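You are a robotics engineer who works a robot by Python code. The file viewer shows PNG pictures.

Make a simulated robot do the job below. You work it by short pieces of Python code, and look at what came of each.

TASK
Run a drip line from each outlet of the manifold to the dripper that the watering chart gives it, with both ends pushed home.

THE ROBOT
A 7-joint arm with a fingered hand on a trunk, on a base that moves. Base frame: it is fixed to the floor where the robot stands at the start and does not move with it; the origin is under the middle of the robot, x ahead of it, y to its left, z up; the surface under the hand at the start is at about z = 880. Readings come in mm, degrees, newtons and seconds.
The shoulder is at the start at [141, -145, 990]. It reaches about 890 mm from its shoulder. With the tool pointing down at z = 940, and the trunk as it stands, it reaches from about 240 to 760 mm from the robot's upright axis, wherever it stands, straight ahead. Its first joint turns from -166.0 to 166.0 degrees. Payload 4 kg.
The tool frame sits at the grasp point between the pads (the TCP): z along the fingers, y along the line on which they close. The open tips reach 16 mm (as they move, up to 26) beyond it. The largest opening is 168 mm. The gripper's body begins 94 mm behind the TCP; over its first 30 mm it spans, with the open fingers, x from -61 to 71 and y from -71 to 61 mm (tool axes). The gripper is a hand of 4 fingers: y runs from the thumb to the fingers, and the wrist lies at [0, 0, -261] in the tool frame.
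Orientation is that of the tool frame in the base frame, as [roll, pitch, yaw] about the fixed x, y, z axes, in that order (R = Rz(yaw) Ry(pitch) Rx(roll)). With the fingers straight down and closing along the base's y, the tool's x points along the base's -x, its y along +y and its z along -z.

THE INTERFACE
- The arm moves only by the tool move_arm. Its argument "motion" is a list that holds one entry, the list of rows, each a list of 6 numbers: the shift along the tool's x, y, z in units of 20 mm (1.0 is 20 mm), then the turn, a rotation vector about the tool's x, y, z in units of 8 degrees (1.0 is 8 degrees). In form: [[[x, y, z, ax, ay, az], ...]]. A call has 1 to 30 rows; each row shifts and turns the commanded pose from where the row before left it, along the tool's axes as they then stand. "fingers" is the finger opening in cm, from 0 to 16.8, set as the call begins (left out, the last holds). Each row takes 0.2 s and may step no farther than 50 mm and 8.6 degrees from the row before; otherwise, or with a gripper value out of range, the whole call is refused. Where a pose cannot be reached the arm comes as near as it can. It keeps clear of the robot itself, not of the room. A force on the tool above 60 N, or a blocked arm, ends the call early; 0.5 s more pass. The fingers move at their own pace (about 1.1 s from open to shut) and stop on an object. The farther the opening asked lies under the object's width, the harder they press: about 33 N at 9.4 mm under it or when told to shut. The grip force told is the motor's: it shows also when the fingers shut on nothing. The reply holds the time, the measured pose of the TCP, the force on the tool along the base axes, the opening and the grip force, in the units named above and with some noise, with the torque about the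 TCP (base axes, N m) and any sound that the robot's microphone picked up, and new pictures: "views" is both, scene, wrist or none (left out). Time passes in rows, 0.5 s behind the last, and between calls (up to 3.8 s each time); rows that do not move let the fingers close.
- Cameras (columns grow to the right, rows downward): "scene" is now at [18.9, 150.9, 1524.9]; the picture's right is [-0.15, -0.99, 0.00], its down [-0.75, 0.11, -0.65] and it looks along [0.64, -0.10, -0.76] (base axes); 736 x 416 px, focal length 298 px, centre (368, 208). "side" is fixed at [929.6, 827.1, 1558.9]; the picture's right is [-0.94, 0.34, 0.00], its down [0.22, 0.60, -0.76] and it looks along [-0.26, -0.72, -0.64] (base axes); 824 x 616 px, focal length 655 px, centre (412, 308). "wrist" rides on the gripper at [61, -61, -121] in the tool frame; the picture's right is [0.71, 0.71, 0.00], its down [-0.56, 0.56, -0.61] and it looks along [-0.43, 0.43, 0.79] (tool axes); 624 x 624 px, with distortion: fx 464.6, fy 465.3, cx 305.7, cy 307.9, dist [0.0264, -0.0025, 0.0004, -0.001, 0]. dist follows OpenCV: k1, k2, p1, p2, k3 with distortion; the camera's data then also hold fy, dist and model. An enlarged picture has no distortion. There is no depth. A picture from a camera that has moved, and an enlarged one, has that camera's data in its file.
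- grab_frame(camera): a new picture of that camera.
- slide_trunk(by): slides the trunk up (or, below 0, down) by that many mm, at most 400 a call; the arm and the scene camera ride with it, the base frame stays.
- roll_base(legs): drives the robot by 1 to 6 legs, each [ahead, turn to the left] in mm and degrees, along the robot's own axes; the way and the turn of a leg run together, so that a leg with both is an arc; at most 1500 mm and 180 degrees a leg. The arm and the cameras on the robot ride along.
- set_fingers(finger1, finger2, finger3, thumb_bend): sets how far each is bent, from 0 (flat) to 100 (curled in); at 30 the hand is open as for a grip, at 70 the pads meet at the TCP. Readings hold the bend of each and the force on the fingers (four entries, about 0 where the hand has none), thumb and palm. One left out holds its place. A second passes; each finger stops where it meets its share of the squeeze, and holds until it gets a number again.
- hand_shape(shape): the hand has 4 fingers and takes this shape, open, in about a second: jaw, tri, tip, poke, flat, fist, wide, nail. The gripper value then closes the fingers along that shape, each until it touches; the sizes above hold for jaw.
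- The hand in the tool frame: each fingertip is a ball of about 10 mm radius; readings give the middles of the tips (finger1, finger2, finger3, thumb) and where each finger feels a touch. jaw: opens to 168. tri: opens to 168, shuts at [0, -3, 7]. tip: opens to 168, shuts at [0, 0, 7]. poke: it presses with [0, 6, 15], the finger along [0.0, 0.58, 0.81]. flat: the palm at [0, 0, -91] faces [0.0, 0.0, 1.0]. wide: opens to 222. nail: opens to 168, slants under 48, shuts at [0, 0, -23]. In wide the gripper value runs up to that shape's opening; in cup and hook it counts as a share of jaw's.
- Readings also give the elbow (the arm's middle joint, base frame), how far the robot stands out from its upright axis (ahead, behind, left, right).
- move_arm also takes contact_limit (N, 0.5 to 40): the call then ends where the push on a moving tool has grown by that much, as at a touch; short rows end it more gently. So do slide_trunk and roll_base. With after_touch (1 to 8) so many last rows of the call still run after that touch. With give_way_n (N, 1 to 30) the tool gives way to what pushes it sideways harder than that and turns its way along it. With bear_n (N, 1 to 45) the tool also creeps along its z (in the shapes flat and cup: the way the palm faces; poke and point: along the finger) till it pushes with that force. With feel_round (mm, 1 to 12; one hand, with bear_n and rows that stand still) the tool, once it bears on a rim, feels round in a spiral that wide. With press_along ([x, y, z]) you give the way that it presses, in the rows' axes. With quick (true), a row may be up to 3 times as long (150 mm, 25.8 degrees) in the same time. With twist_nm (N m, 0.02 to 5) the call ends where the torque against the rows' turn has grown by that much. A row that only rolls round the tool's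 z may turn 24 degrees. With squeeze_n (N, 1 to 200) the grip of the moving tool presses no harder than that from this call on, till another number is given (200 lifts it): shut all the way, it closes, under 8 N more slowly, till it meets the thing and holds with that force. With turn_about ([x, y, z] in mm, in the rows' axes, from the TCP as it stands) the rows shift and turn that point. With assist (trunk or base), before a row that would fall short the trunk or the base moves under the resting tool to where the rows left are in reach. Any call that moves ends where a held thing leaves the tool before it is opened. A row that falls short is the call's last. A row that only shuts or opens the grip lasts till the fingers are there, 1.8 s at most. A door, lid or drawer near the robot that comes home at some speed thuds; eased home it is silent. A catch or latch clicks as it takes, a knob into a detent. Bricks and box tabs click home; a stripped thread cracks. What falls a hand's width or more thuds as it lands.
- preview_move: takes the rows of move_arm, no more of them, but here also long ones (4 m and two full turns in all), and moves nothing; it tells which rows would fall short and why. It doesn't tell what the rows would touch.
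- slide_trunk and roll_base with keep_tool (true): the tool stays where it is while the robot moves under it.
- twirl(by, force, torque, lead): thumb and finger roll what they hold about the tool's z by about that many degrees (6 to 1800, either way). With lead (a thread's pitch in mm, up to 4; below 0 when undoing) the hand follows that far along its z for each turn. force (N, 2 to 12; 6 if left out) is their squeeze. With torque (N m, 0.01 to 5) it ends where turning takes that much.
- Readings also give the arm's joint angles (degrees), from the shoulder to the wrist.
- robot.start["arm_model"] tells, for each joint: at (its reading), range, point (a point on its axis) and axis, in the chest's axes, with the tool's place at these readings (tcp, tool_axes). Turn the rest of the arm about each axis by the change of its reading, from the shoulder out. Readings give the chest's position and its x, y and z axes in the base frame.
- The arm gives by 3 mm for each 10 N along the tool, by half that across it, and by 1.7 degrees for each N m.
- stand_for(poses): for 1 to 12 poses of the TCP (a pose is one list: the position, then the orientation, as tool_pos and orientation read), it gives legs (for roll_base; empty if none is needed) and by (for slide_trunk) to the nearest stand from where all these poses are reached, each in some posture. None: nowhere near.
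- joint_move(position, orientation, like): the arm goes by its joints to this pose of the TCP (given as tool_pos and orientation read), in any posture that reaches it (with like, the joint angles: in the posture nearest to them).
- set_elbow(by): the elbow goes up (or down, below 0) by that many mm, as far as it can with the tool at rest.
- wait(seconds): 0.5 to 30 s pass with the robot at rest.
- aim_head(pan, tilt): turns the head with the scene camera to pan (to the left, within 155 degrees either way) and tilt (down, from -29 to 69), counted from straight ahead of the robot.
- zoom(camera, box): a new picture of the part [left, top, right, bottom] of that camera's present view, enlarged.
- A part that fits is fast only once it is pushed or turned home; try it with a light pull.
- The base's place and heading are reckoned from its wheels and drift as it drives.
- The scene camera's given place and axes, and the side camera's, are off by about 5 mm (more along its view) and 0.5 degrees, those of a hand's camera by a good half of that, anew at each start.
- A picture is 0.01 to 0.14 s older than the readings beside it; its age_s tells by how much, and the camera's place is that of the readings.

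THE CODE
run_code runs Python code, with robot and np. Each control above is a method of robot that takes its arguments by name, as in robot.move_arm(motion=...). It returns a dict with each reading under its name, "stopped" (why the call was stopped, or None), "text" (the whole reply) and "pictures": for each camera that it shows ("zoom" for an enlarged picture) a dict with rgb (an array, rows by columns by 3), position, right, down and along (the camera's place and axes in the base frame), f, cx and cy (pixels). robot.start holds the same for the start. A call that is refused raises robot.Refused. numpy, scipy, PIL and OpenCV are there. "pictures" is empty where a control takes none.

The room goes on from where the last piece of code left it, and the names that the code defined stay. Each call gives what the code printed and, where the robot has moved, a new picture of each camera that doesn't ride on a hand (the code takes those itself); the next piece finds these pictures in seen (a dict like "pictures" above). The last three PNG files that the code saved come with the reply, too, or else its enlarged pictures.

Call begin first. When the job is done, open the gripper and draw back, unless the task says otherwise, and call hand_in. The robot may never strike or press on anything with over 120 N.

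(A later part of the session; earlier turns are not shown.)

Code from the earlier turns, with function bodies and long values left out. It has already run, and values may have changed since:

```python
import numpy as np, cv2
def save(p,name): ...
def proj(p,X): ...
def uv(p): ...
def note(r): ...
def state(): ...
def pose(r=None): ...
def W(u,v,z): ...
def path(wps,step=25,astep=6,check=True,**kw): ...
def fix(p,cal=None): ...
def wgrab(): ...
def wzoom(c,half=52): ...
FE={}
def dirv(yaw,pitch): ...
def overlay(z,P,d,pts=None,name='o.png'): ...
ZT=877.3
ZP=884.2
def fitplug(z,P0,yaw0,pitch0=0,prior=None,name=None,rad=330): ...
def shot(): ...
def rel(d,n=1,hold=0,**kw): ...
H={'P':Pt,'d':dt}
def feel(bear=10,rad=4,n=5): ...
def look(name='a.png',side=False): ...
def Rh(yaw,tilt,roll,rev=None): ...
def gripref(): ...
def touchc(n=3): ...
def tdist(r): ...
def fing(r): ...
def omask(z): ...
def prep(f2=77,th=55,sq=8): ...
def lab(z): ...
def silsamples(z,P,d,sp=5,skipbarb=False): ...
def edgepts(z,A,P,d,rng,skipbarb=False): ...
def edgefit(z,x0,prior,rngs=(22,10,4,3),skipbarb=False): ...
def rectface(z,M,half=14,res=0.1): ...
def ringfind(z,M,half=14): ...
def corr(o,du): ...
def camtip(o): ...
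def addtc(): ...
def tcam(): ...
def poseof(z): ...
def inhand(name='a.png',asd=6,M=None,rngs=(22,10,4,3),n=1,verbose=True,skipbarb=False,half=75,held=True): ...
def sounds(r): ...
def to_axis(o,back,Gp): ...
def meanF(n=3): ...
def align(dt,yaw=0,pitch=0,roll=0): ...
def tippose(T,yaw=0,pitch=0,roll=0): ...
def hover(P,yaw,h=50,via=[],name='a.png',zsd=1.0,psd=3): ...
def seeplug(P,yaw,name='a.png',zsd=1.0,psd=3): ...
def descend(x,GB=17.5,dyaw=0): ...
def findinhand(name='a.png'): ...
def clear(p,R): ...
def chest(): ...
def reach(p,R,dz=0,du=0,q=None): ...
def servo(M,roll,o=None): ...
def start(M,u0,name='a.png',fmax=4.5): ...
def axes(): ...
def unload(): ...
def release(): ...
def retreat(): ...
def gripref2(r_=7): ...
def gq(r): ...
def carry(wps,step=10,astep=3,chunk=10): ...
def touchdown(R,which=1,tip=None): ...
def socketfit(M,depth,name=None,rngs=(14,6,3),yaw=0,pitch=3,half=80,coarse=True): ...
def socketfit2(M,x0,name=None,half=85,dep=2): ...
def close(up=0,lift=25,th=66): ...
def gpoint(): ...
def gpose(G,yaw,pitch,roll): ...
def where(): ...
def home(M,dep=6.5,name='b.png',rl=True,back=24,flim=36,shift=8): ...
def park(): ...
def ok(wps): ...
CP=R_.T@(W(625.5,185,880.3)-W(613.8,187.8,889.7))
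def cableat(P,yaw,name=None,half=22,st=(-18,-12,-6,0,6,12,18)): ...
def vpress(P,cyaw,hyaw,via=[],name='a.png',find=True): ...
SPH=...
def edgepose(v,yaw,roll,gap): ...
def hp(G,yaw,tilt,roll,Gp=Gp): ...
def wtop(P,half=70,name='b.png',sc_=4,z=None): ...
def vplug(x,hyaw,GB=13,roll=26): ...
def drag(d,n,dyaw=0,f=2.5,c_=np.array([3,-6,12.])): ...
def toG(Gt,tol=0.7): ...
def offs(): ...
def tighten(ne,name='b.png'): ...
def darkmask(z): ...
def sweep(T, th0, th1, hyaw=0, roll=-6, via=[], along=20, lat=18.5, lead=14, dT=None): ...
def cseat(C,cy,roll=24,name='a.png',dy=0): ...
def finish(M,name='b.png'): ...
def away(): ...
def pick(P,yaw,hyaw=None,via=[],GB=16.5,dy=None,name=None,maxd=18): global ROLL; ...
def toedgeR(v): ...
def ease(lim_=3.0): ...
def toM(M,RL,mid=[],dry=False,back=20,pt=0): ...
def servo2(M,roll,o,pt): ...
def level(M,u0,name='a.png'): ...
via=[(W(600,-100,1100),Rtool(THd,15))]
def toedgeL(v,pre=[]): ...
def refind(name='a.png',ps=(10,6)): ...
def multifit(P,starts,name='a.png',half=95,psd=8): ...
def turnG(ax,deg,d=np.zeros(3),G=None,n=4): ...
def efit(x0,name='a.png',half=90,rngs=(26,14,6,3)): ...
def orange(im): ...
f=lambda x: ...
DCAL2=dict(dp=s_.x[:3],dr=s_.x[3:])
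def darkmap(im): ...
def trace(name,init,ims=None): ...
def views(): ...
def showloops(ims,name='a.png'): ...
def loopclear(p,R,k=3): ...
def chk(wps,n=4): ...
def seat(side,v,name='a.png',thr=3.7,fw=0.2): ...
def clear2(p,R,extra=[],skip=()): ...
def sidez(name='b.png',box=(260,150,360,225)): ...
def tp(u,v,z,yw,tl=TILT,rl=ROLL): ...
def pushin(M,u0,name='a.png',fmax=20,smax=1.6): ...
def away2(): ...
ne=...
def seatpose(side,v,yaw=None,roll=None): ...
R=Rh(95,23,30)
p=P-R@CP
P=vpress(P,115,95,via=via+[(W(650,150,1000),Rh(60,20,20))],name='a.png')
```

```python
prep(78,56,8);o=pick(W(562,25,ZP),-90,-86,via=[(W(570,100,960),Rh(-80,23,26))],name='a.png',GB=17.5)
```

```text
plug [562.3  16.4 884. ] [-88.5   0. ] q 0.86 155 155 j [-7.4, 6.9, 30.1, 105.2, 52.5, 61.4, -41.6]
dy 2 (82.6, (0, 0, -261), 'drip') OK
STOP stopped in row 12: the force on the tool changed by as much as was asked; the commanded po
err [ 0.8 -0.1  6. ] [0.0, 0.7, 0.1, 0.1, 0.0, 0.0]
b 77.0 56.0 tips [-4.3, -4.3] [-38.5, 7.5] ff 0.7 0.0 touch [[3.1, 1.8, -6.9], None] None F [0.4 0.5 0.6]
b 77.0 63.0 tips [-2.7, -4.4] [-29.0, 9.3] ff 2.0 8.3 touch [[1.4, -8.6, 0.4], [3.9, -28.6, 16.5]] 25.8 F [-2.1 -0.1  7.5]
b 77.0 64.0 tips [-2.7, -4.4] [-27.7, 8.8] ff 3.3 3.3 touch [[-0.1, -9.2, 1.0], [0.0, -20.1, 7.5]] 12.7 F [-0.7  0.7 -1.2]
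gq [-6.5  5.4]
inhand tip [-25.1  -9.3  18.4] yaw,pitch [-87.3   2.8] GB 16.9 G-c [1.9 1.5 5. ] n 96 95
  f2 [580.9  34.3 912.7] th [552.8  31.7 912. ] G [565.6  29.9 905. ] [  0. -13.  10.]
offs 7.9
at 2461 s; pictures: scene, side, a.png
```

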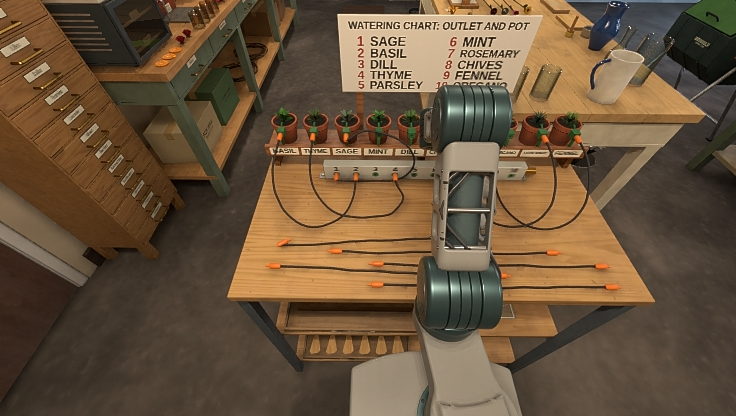

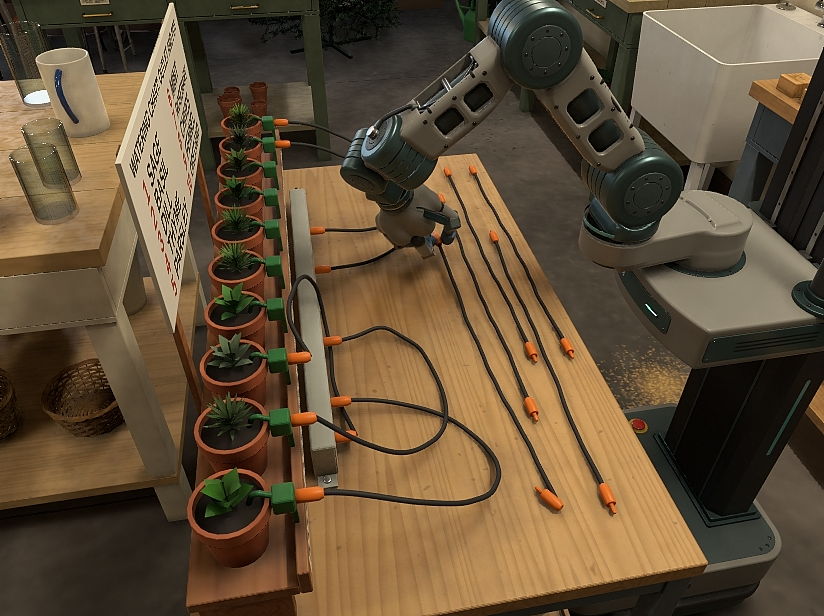

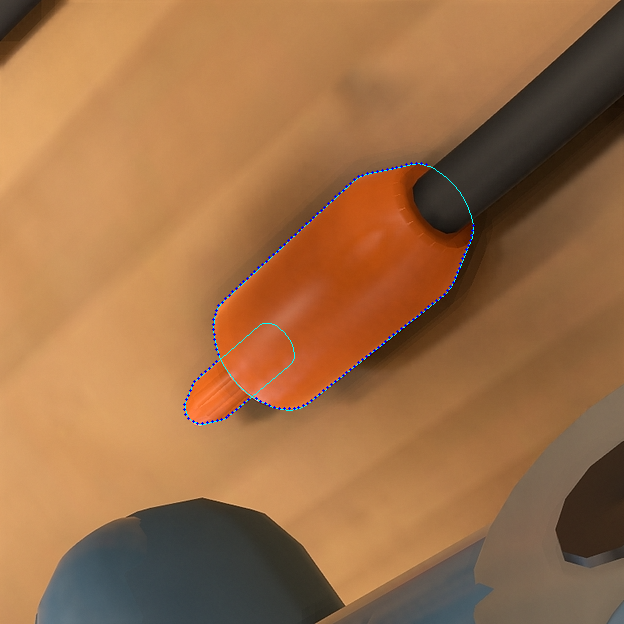

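```python
r=note(robot.set_fingers(thumb_bend=66));fing(r);r=state();fing(r);o=inhand(None);print(offs())
v=50
wps=[gpose(W(600,40,950),-82,0,5),gpose(W(690,48,962),-76,0,-12),gpose(W(750,v,962),-80,0,-28),gpose(W(776,v,949),-85,0,-30)]
if chk(wps) and gq(r)[1]<8: r=carry(wps,chunk=8);print(gq(r))
```

```text
b 76.0 64.0 tips [-3.5, -4.4] [-26.4, 8.9] ff 7.0 6.8 touch [[-0.3, -7.0, 1.6], [-0.2, -18.7, 7.3]] 13.0 F [ 0.3 -0.7  0.3]
b 76.0 64.0 tips [-3.5, -4.4] [-26.4, 8.9] ff 6.9 6.8 touch [[0.3, -7.8, 2.3], [-0.1, -19.4, 7.0]] 12.5 F [-0.2 -0.  -1.1]
inhand tip [-25.   -8.5  18.9] yaw,pitch [-88.6   3. ] GB 17.1 G-c [1.9 1.1 5. ] n 91 89
8.7
    ((48.1, (0, 46, -38), 'table'), (37, 'c7', (0, 46, -38)))
    ((80.4, (0, 46, -38), 'drip'), (55, 'c7', (0, -24, 11)))
    ((36.4, (0, 46, -38), 'drip'), (47, 'c7', (0, -24, 11)))
    ((11.7, (0, 46, -38), 'drip'), (33, 'c7', (0, -24, 11)))
OK
  c [613.3  13.9 952. ] ff 6.7 6.8 11.5 [-4.1  5.2] F [-0.1  0.4 -0.4]
  c [696.5  22.3 963. ] ff 6.6 6.6 11.8 [-4.7  6. ] F [-0.   0.7 -0.5]
  c [743.   23.8 963.6] ff 0.0 0.0 None None F [ 0.4 -0.  -0.1]
Traceback (most recent call last):
  File "code247", line 4, in <module>
    if chk(wps) and gq(r)[1]<8: r=carry(wps,chunk=8);print(gq(r))
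                                  ~~~~~^^^^^^^^^^^^^
  File "code87", line 15, in carry
    if r['stopped']: raise RuntimeError(r['stopped'])
                     ^^^^^^^^^^^^^^^^^^^^^^^^^^^^^^^^
RuntimeError: stopped in row 7: the held thing left the tool; the commanded pose is now the measured one
at 2468 s; pictures: scene, side, 4242_zoom.png
```

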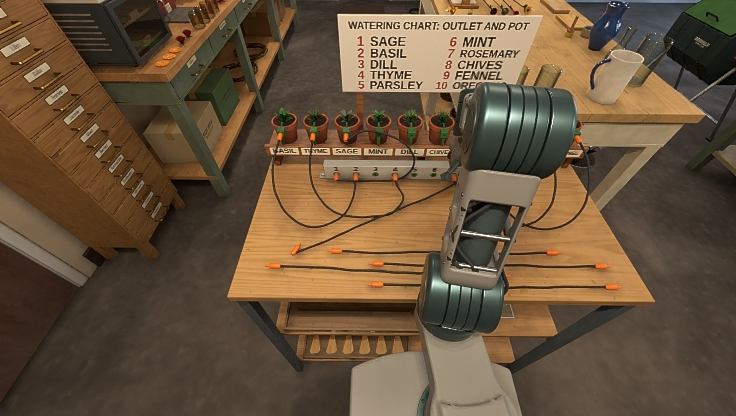

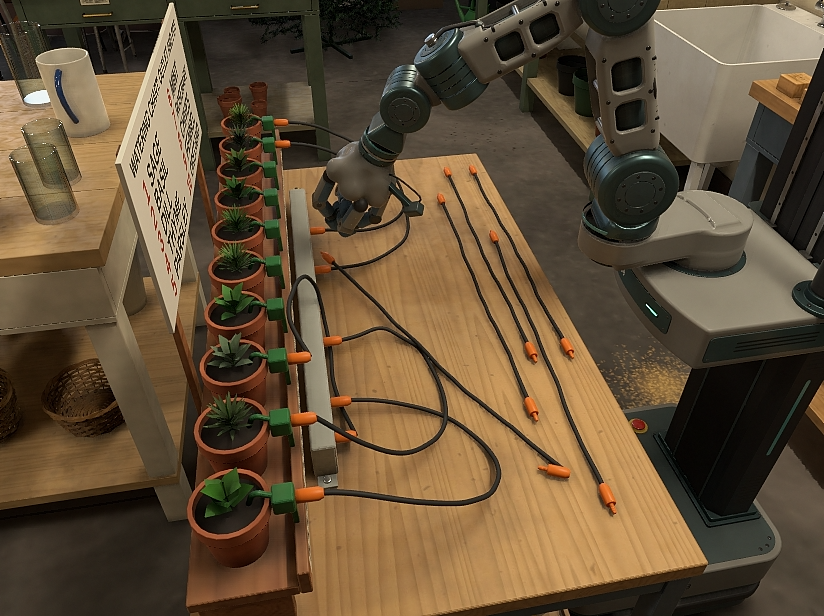

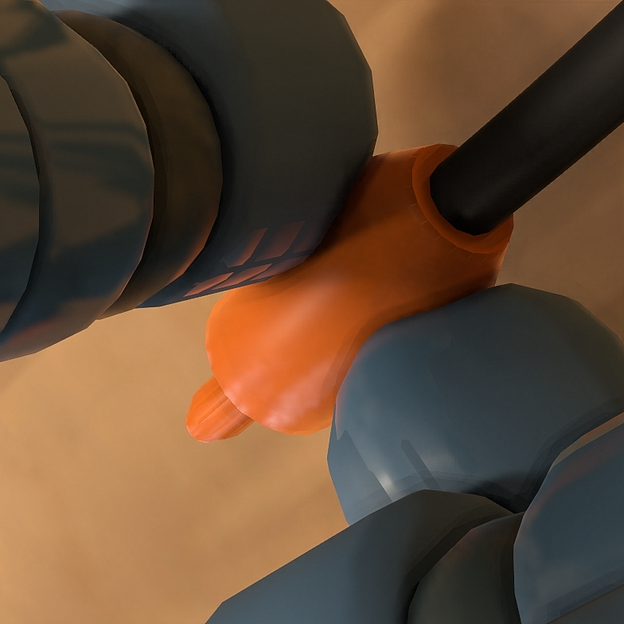

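```python
r=note(robot.set_fingers(thumb_bend=54));state();z=sidez('a.png',box=(295,230,385,297));w=wgrab();save(w['rgb'],'b.png')
```

```text
at 2470 s; pictures: scene, side, a.png, b.png
```

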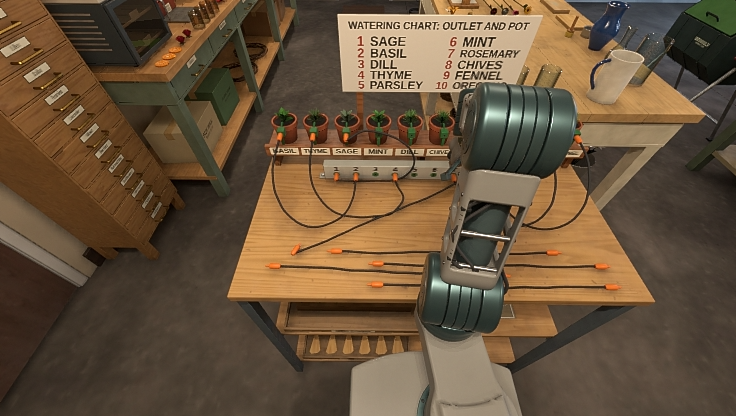

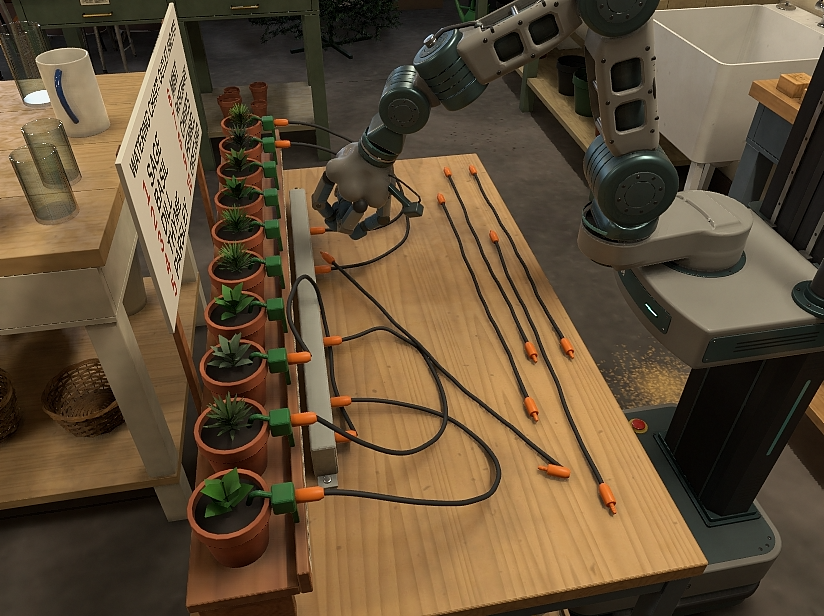

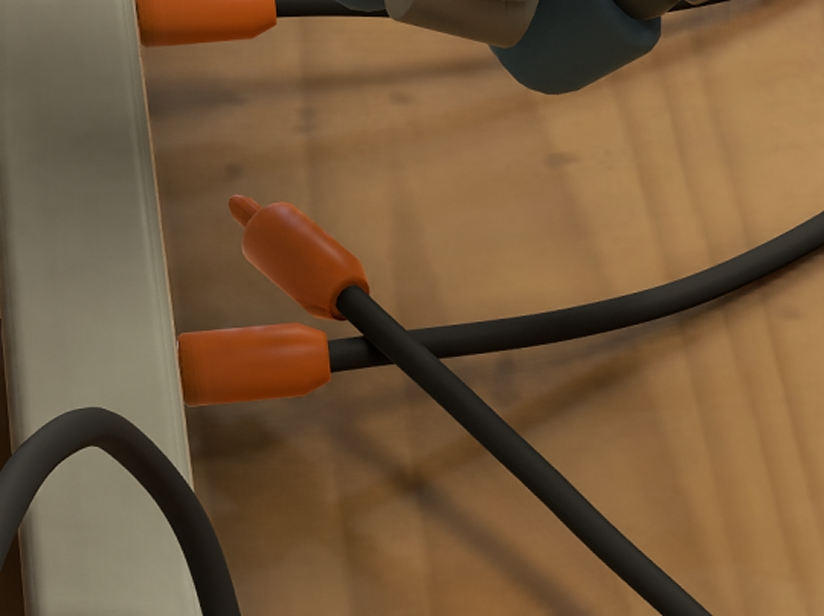

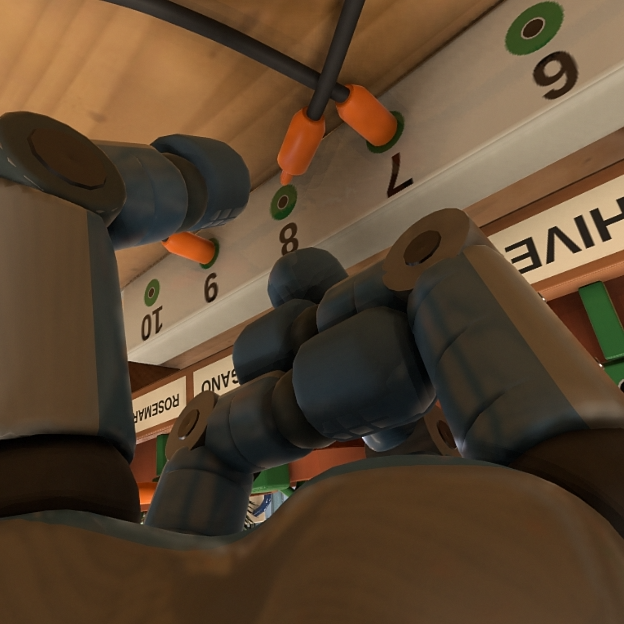

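```python
w=fix(wgrab());z=wzoom(proj(w,W(760,45,905)),60);zf=fix(z);best=None
for yw,pt in ((-55,0),(-55,-12),(-45,5),(-65,-5)):
    f0=W(760,45,905)+12*dirv(yw,pt);prior=lambda x:[(x[3]-yw)/30,(x[4]-pt)/30]+list((x[:3]-f0)/8)
    try:
        x,q_,n_=fitplug(z,f0,yw,pt,prior=prior,rad=170);x,sdv,pts,nq=edgefit(zf,x,prior,(20,10,4,3));print(uv(x[:3]),x[3:],nq)
        if best is None or nq>best[0]: best=(nq,x,pts)
    except Exception as e: print(e)
nq,XP,pts=best;overlay(zf,XP[:3],dirv(*XP[3:]),pts,'a.png')
sd=fix(robot.zoom(camera='side',box=[295,230,385,297])['pictures']['zoom'],DCAL2);overlay(sd,XP[:3],dirv(*XP[3:]),pts,'b.png')
def plugdist(q,k):
    a=uv(FE[k]);return np.linalg.norm([max(0,q[0]-a[0],a[0]-25-q[0]),q[1]-a[1],q[2]-a[2]])-6.8
FSP=[((0,-3,-4.5),9.5),((0,9,-12),10),((0,22,-21),10.5),((0,34,-30),11),((0,-25,11),11),((0,-35,8.5),11)]
def clear3(p,R,plugs=(),extra=FSP):
    res=clear2(p,R,extra)
    for c,r_ in SPH+extra:
        q=uv(p+R@np.array(c,float))
        for k in plugs: res.append((round(float(plugdist(q,k)-r_),1),c,k))
    return sorted(res)[:3]
res=[]
for dy in (-10,-5,0,5,10):
  for tl in (18,23,28,33):
    for rl in range(-36,20,3):
        R=Rh(XP[3]+dy,tl+XP[4],rl);G=XP[:3]-16*dirv(*XP[3:]);p=G-R@np.array([0,-15.5,5.5])
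        res.append((clear3(p,R,('M7','M9')),dy,tl,rl))
for dy in (-10,-5,0,5,10): print(max([r_ for r_ in res if r_[1]==dy],key=lambda a:a[0][0][0]))
```

```text
[766.9  36.7 906. ] [-61.8   1.1] 190
[766.9  36.7 906. ] [-61.8   1.1] 190
[766.9  36.7 906. ] [-61.8   1.2] 190
[766.9  36.7 906. ] [-61.8   1.1] 190
([(5.3, (0, -3, -4.5), 'M7'), (5.4, (0, -35, 8.5), 'table'), (5.9, (0, 22, -21), 'manifold')], -10, 23, -33)
([(5.2, (0, -3, -4.5), 'M7'), (5.4, (0, -35, 8.5), 'table'), (7.6, (0, 22, -21), 'manifold')], -5, 23, -33)
([(5.7, (0, -35, 8.5), 'table'), (5.7, (0, -3, -4.5), 'M7'), (6.3, (0, 22, -21), 'manifold')], 0, 18, -30)
([(5.6, (0, -3, -4.5), 'M7'), (5.7, (0, -35, 8.5), 'table'), (8.0, (0, 22, -21), 'manifold')], 5, 18, -30)
([(5.5, (0, -3, -4.5), 'M7'), (5.7, (0, -35, 8.5), 'table'), (8.4, (0, -25, 11), 'table')], 10, 18, -30)
at 2470 s; pictures: a.png, b.png
```

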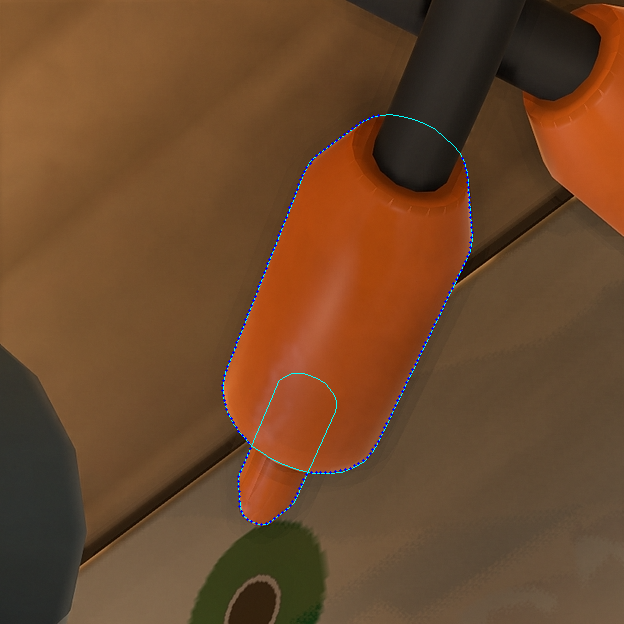

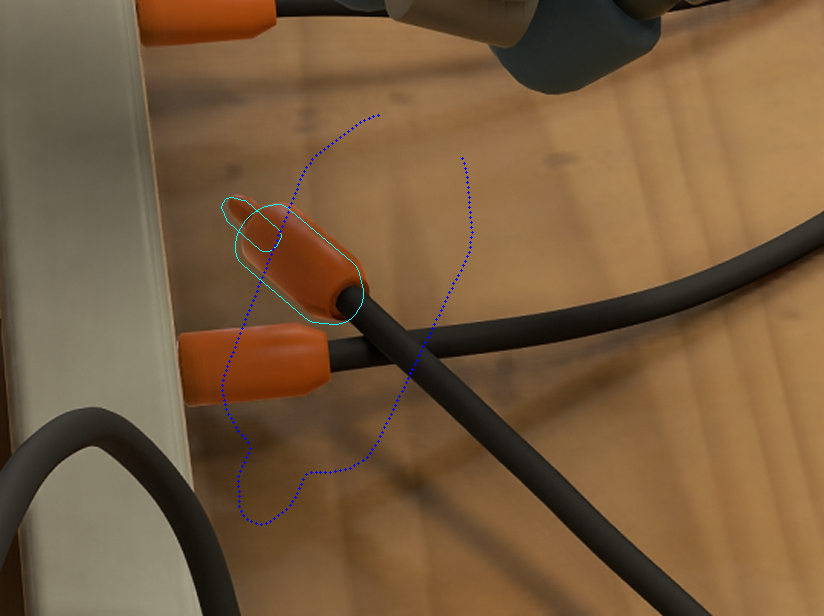

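```python
prep(78,56,8)
R=Rh(XP[3],22,-28);n_=-(R@np.array([0,0.55,0.83]));GA=np.array([0,-18,6.0])
G=XP[:3]-16.5*dirv(*XP[3:]);p=G-R@GA;print(uv(n_),clear3(p,R,('M7','M9')),loopclear(p,R,1))
wps=[(p+40*n_+[0,0,12],R),(p+22*n_,R)]
if chk(wps):
    path(wps,step=10,astep=3);state();x=efit(XP,half=70,rngs=(20,10,4,3))
```

```text
[-0.9 -0.3  0.4] [(5.0, (0, 22, -21), 'manifold'), (5.1, (0, -3, -4.5), 'M7'), (6.4, (0, 9, -12), 'manifold')] [(9, 'c7', (0, -24, 11))]
    ((50.6, (0, 46, -38), 'drip'), (29, 'c7', (0, -24, 11)))
    ((34.4, (-16, 0, -25), 'manifold'), (12, 'c7', (0, -24, 11)))
OK
  f2 [745.6  52.9 930.4] th [727.7  31.7 906.1] G [759.4  48.5 905.2] [ 0.  -7.6 24.7]
[765.7  37.4 906.9] [-62.4   1.4] 169 GB 14.540103352160699 offs 26.3
at 2477 s; pictures: scene, side, a.png
```

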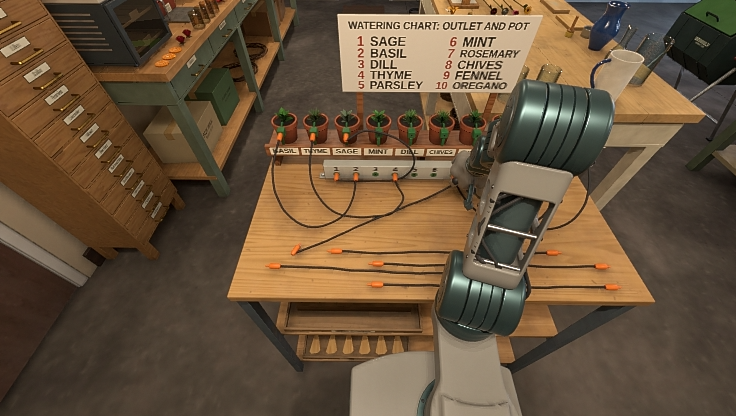

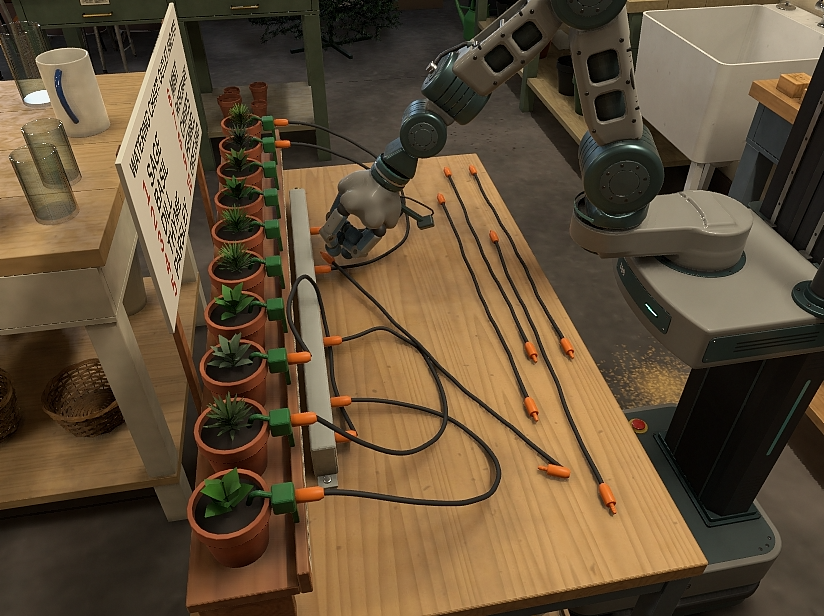

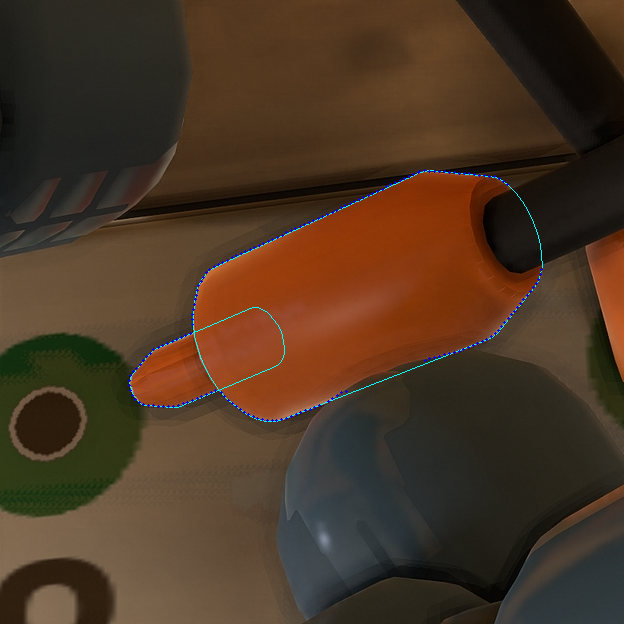

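```python
def deepto(x,GB=16.5,GA=np.array([0,-17.5,5.5]),n=8):
    p,R=pose();d=x[:3]-GB*dirv(*x[3:])-(p+R@GA);print('move',uv(d));return rel(d,n,hold=1,contact_limit=2.5)
r=deepto(x);fing(r);x=efit(x,half=75,rngs=(20,10,4,3))
```

```text
move [ 16.5   7.8 -10.1]
b 77.0 56.0 tips [-3.7, -4.1] [-38.9, 7.1] ff 0.0 0.0 touch [None, None] None F [ 0.1 -0.3  0.4]
  f2 [762.5  61.9 919.9] th [744.6  40.5 895.6] G [757.8  52.5 905.2] [  0.  -18.7   5.9]
[764.7  36.2 906. ] [-62.5   0.5] 176 GB 18.208968878663594 offs 5.0
at 2480 s; pictures: scene, side, a.png
```

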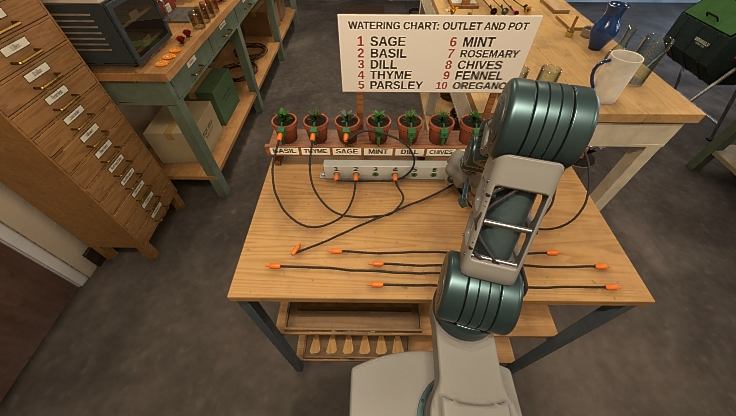

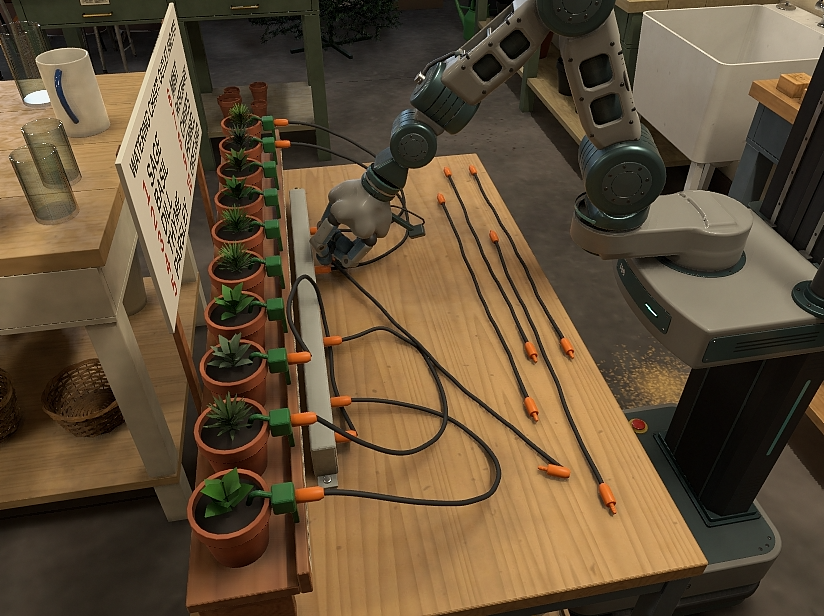

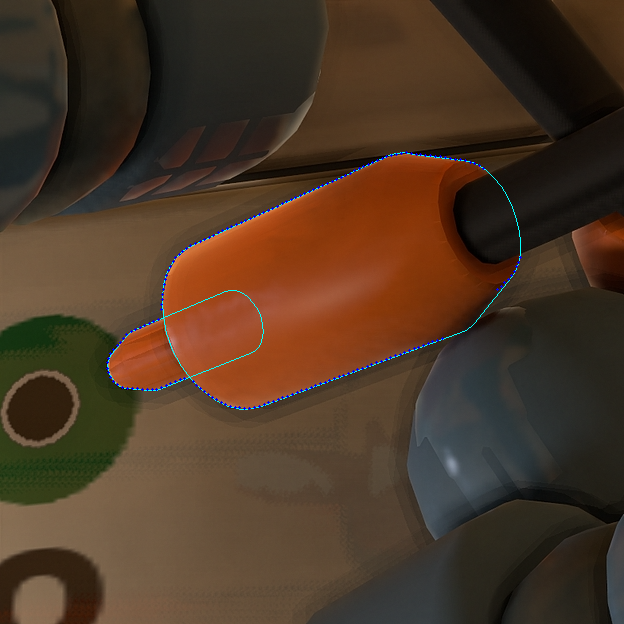

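```python
r=deepto(x,GB=16.3,GA=np.array([0,-17.3,4.8]),n=2)
r=note(robot.set_fingers(thumb_bend=66));fing(r);r=state();fing(r);o=refind(None)
if -0.5<offs()<3.8 and gpoint()[1]<20: o=tighten(n_/np.linalg.norm(n_));print(H['d'])
```

```text
move [-1.  -2.7 -0.8]
b 77.0 63.0 tips [-4.2, -5.1] [-29.5, 10.2] ff 1.6 1.1 touch [[1.7, -7.9, -2.0], [-0.6, -22.1, 8.2]] 17.6 F [ 0.5 -0.1 -1.2]
b 77.0 64.0 tips [-4.2, -5.1] [-25.1, 8.8] ff 6.5 6.3 touch [[1.7, -7.9, 1.9], [-0.2, -19.2, 6.9]] 12.5 F [ 0.3  0.2 -0.1]
inhand tip [-25.9 -12.6  18.4] yaw,pitch [-52.6   4. ] GB 18.1 G-c [1.5 1.  4. ] n 81 78
  f2 [759.   58.7 921.9] th [752.4  45.7 901.5] G [760.8  53.2 906.6] [  0.  -12.7   8.8]
GB 15.626739393599175 offs 6.9 78 [-52.6   4. ] face [770.9  40.3 907. ]
at 2483 s; pictures: scene, side, 4281_zoom.png, 4284_zoom.png
```

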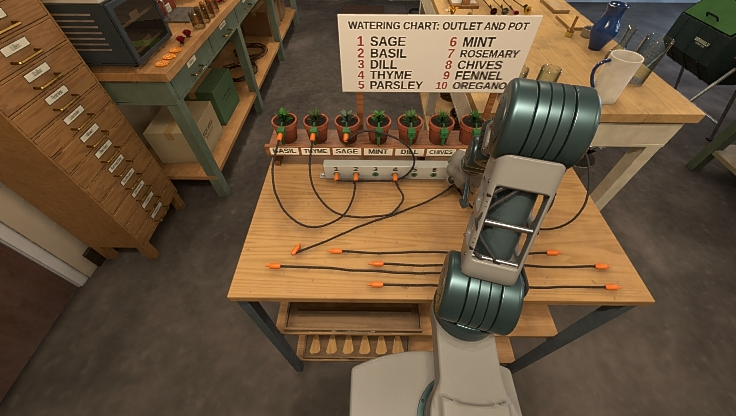

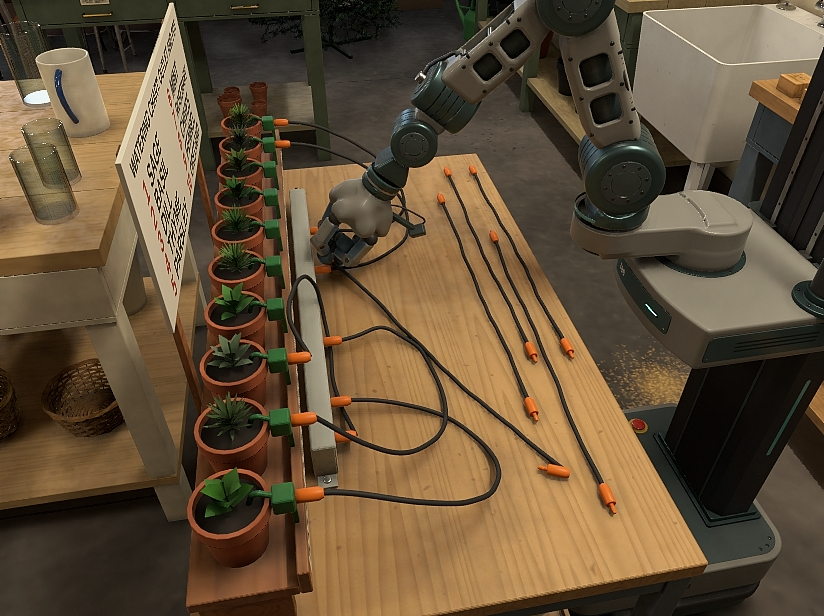

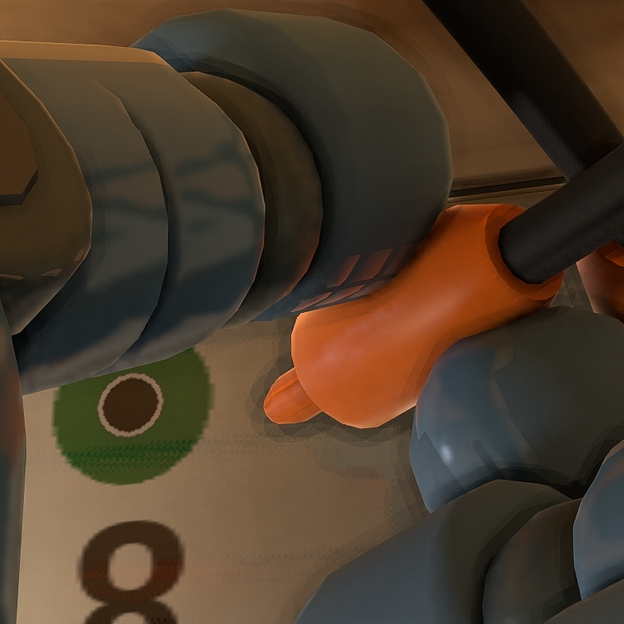

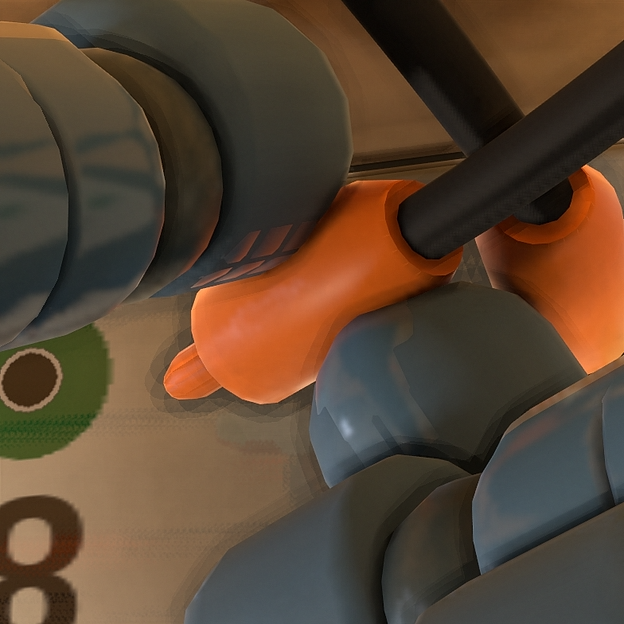

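```python
r=note(robot.set_fingers(thumb_bend=57));fing(r);x=efit(x,half=75,rngs=(30,20,10,4,3))
r=deepto(x,GB=16.3,GA=np.array([0,-18.3,0.8]),n=3);fing(r);x=efit(x,half=75,rngs=(20,10,4,3))
```

```text
b 77.0 57.0 tips [-4.2, -5.1] [-38.2, 7.1] ff 0.0 0.0 touch [None, None] None F [ 0.8 -0.6  0.4]
  f2 [759.1  58.7 921.9] th [742.   39.3 896.7] G [758.1  51.2 905.5] [  0.  -16.4   8.3]
[766.3  37.5 904.5] [-59.7  -0.5] 158 GB 15.339541085161702 offs 8.5
move [ 5.6  1.  -6.1]
STOP stopped in row 4: the force on the tool changed by as much as was asked; the commanded pos
b 77.0 55.0 tips [-4.2, -5.1] [-38.6, 5.8] ff 0.1 0.0 touch [None, None] None F [ 0.7  0.1 -0.1]
  f2 [763.4  59.3 916.7] th [745.8  38.8 891.6] G [756.1  50.1 903.9] [  0.  -20.2   1.9]
[763.1  36.6 904. ] [-63.4   0.1] 183 GB 15.791934805920016 offs 1.4
at 2487 s; pictures: scene, side, a.png
```

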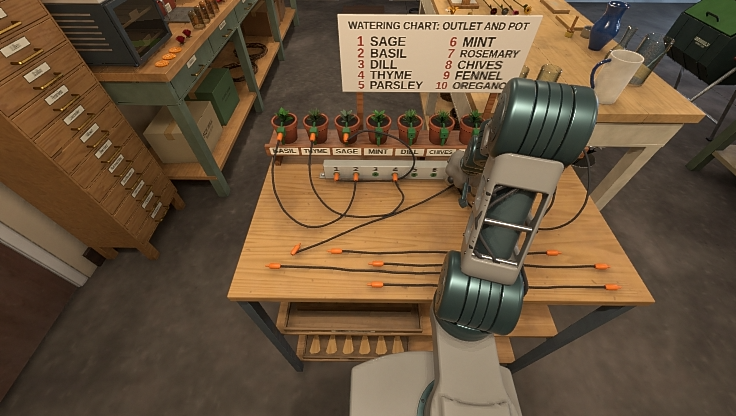

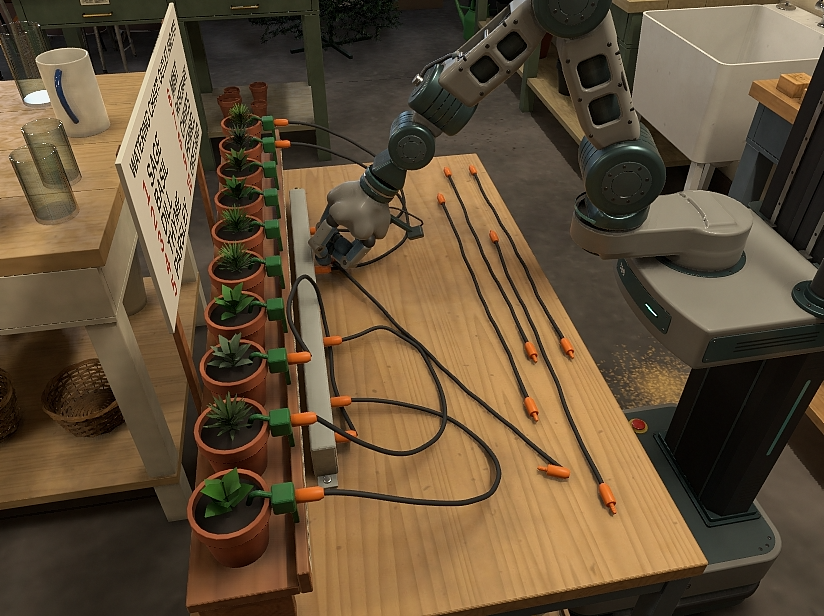

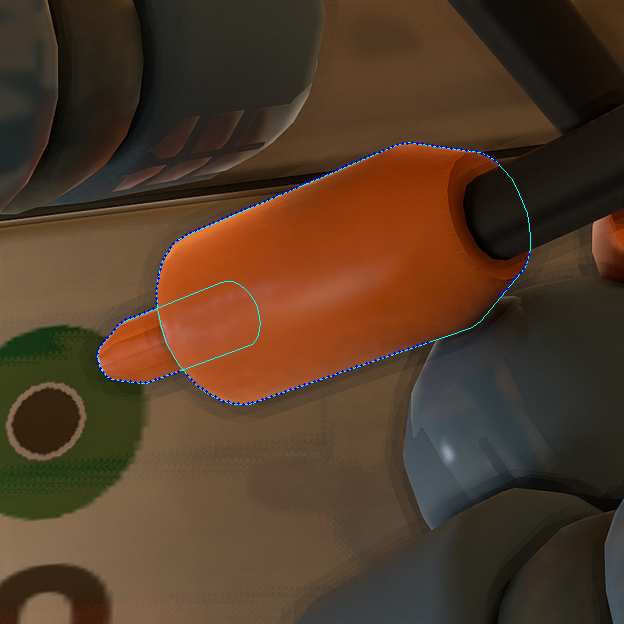

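```python
r=note(robot.set_fingers(thumb_bend=66));fing(r);r=state();fing(r);o=refind('a.png')
if -0.5<offs()<3.8 and gpoint()[1]<20: o=tighten(n_/np.linalg.norm(n_));print(H['d'])
```

```text
b 77.0 63.0 tips [-4.2, -5.1] [-30.6, 9.7] ff 2.2 1.8 touch [[1.4, -9.8, -4.0], [-1.9, -24.5, 4.4]] 17.2 F [0.1 0.  0.2]
b 77.0 64.0 tips [-3.7, -5.5] [-26.4, 9.1] ff 6.5 6.4 touch [[1.1, -10.4, -2.9], [-1.0, -22.3, 3.8]] 13.8 F [ 0.3 -0.9  0.1]
inhand tip [-26.4 -16.2  12.2] yaw,pitch [-55.7   4.1] GB 16.1 G-c [ 0.3 -0.2  0.9] n 102 100
  f2 [765.8  61.1 915.2] th [756.2  46.4 895.3] G [760.4  53.  905. ] [  0.  -15.    3.2]
GB 15.909117859923537 offs -0.5 100 [-55.7   4.1] face [769.1  40.4 906.4]
at 2489 s; pictures: scene, side, a.png
```

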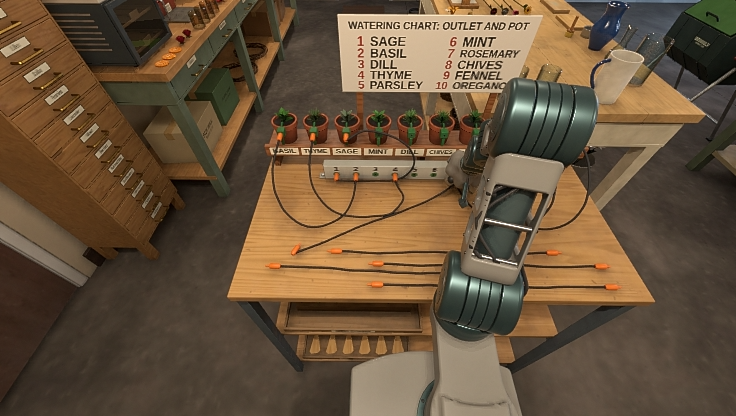

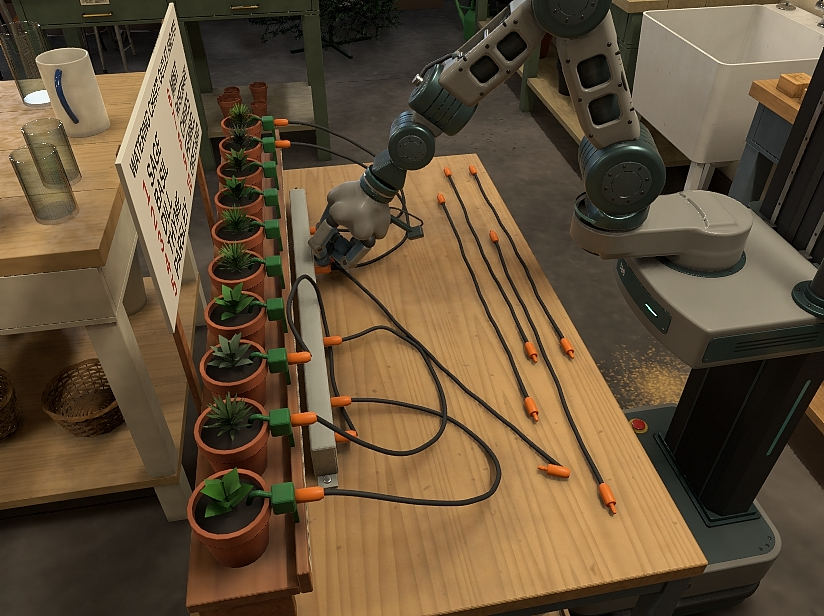

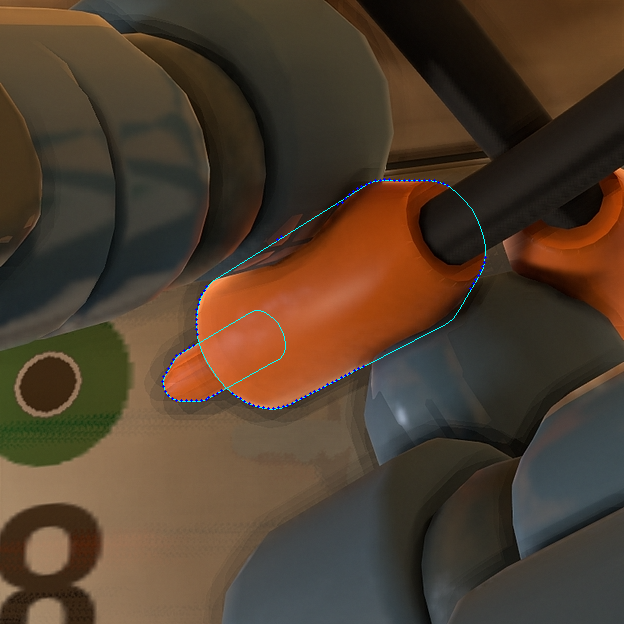

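```python
ne=n_+np.array([0,0,0.5]);ne/=np.linalg.norm(ne);o=tighten(ne);print(H['d'])
```

```text
b 74.0 66.0 tips [1.5, 0.0] [-22.0, 8.9] ff 21.9 18.1 touch [[0.2, -4.1, 1.1], [-1.3, -16.9, 4.7]] 13.4 F [-0.2 -3.4  1.4]
b 74.0 68.0 tips [2.1, -1.1] [-21.4, 11.4] ff 15.0 11.1 touch [[2.3, -2.2, 2.9], [-1.1, -16.2, 6.5]] 14.8 F [-1.  -3.6  1.8]
b 73.0 68.0 tips [4.5, 0.0] [-19.9, 10.4] ff 12.3 9.5 touch [[0.9, -1.5, 4.5], [-1.0, -14.9, 5.8]] 13.6 F [ 0.2 -3.1  0.8]
b 72.0 68.0 tips [6.7, 2.7] [-16.7, 9.0] ff 9.1 10.0 touch [[0.2, 0.5, 1.7], [-1.6, -12.2, 6.1]] 13.6 F [ 0.1 -0.6 -0.7]
Traceback (most recent call last):
  File "code255", line 1, in <module>
    ne=n_+np.array([0,0,0.5]);ne/=np.linalg.norm(ne);o=tighten(ne);print(H['d'])
                                                       ~~~~~~~^^^^
  File "code144", line 33, in tighten
    o=findinhand(name);where();print('gq',gq(r),'offs',offs());return o
  File "code63", line 44, in findinhand
    H['P'],H['d']=totool(x,poseof(fix(z)));return inhand(name,rngs=(14,6,3))
                                                  ~~~~~~^^^^^^^^^^^^^^^^^^^^
  File "code58", line 12, in inhand
    if tc is None and held: raise RuntimeError('not held')
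                            ^^^^^^^^^^^^^^^^^^^^^^^^^^^^^^
RuntimeError: not held
at 2495 s; pictures: scene, side, 4310_zoom.png
```

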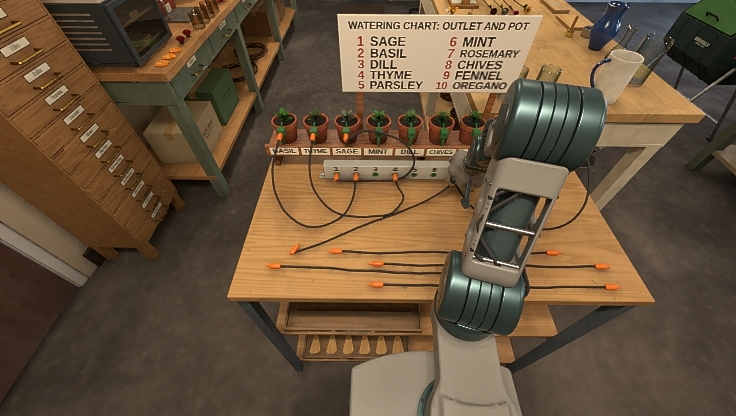

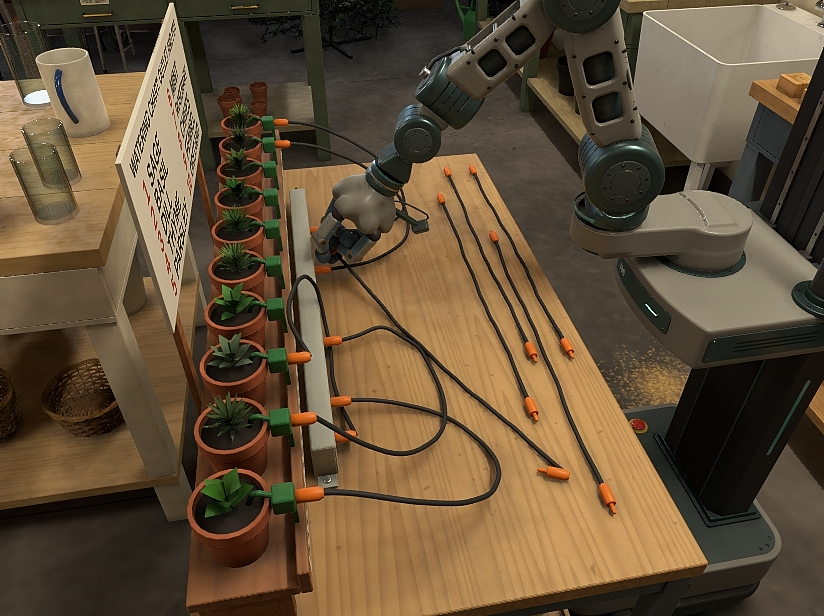

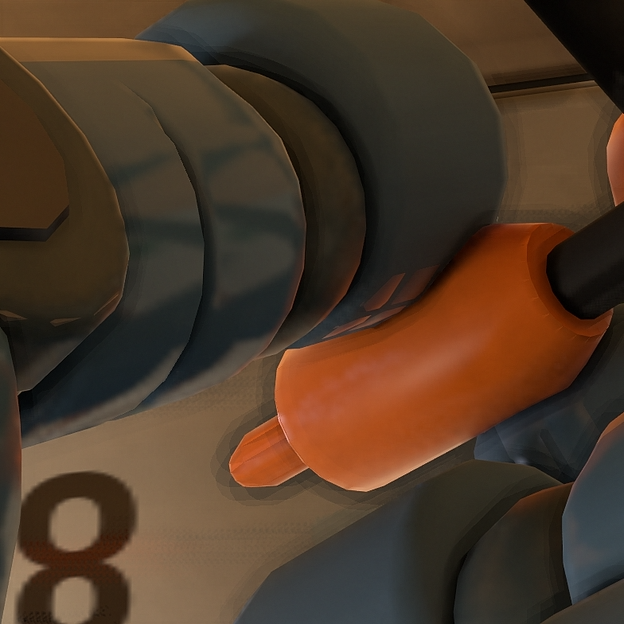

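```python
r=state();fing(r);r=rel(-11*ne,4,hold=1,contact_limit=3);fing(r);r=note(robot.set_fingers(thumb_bend=57));fing(r);r=rel(4*ne,2,hold=1)
z=sidez('b.png',box=(295,230,385,297));w=wgrab();z=wzoom(proj(fix(w),W(760,50,906)),110);save(z['rgb'],'a.png')
```

```text
b 73.0 69.0 tips [3.7, 1.1] [-12.0, 6.6] ff 0.1 0.0 touch [None, None] None F [ 0.6 -0.4  0.4]
b 73.0 69.0 tips [4.3, 0.0] [-12.0, 6.6] ff 0.1 0.1 touch [None, None] None F [ 0.1 -0.2 -0.5]
b 74.0 60.0 tips [1.6, -0.6] [-28.5, 5.9] ff 0.1 0.1 touch [None, None] None F [1.1 0.2 0.3]
at 2500 s; pictures: scene, side, b.png, a.png
```

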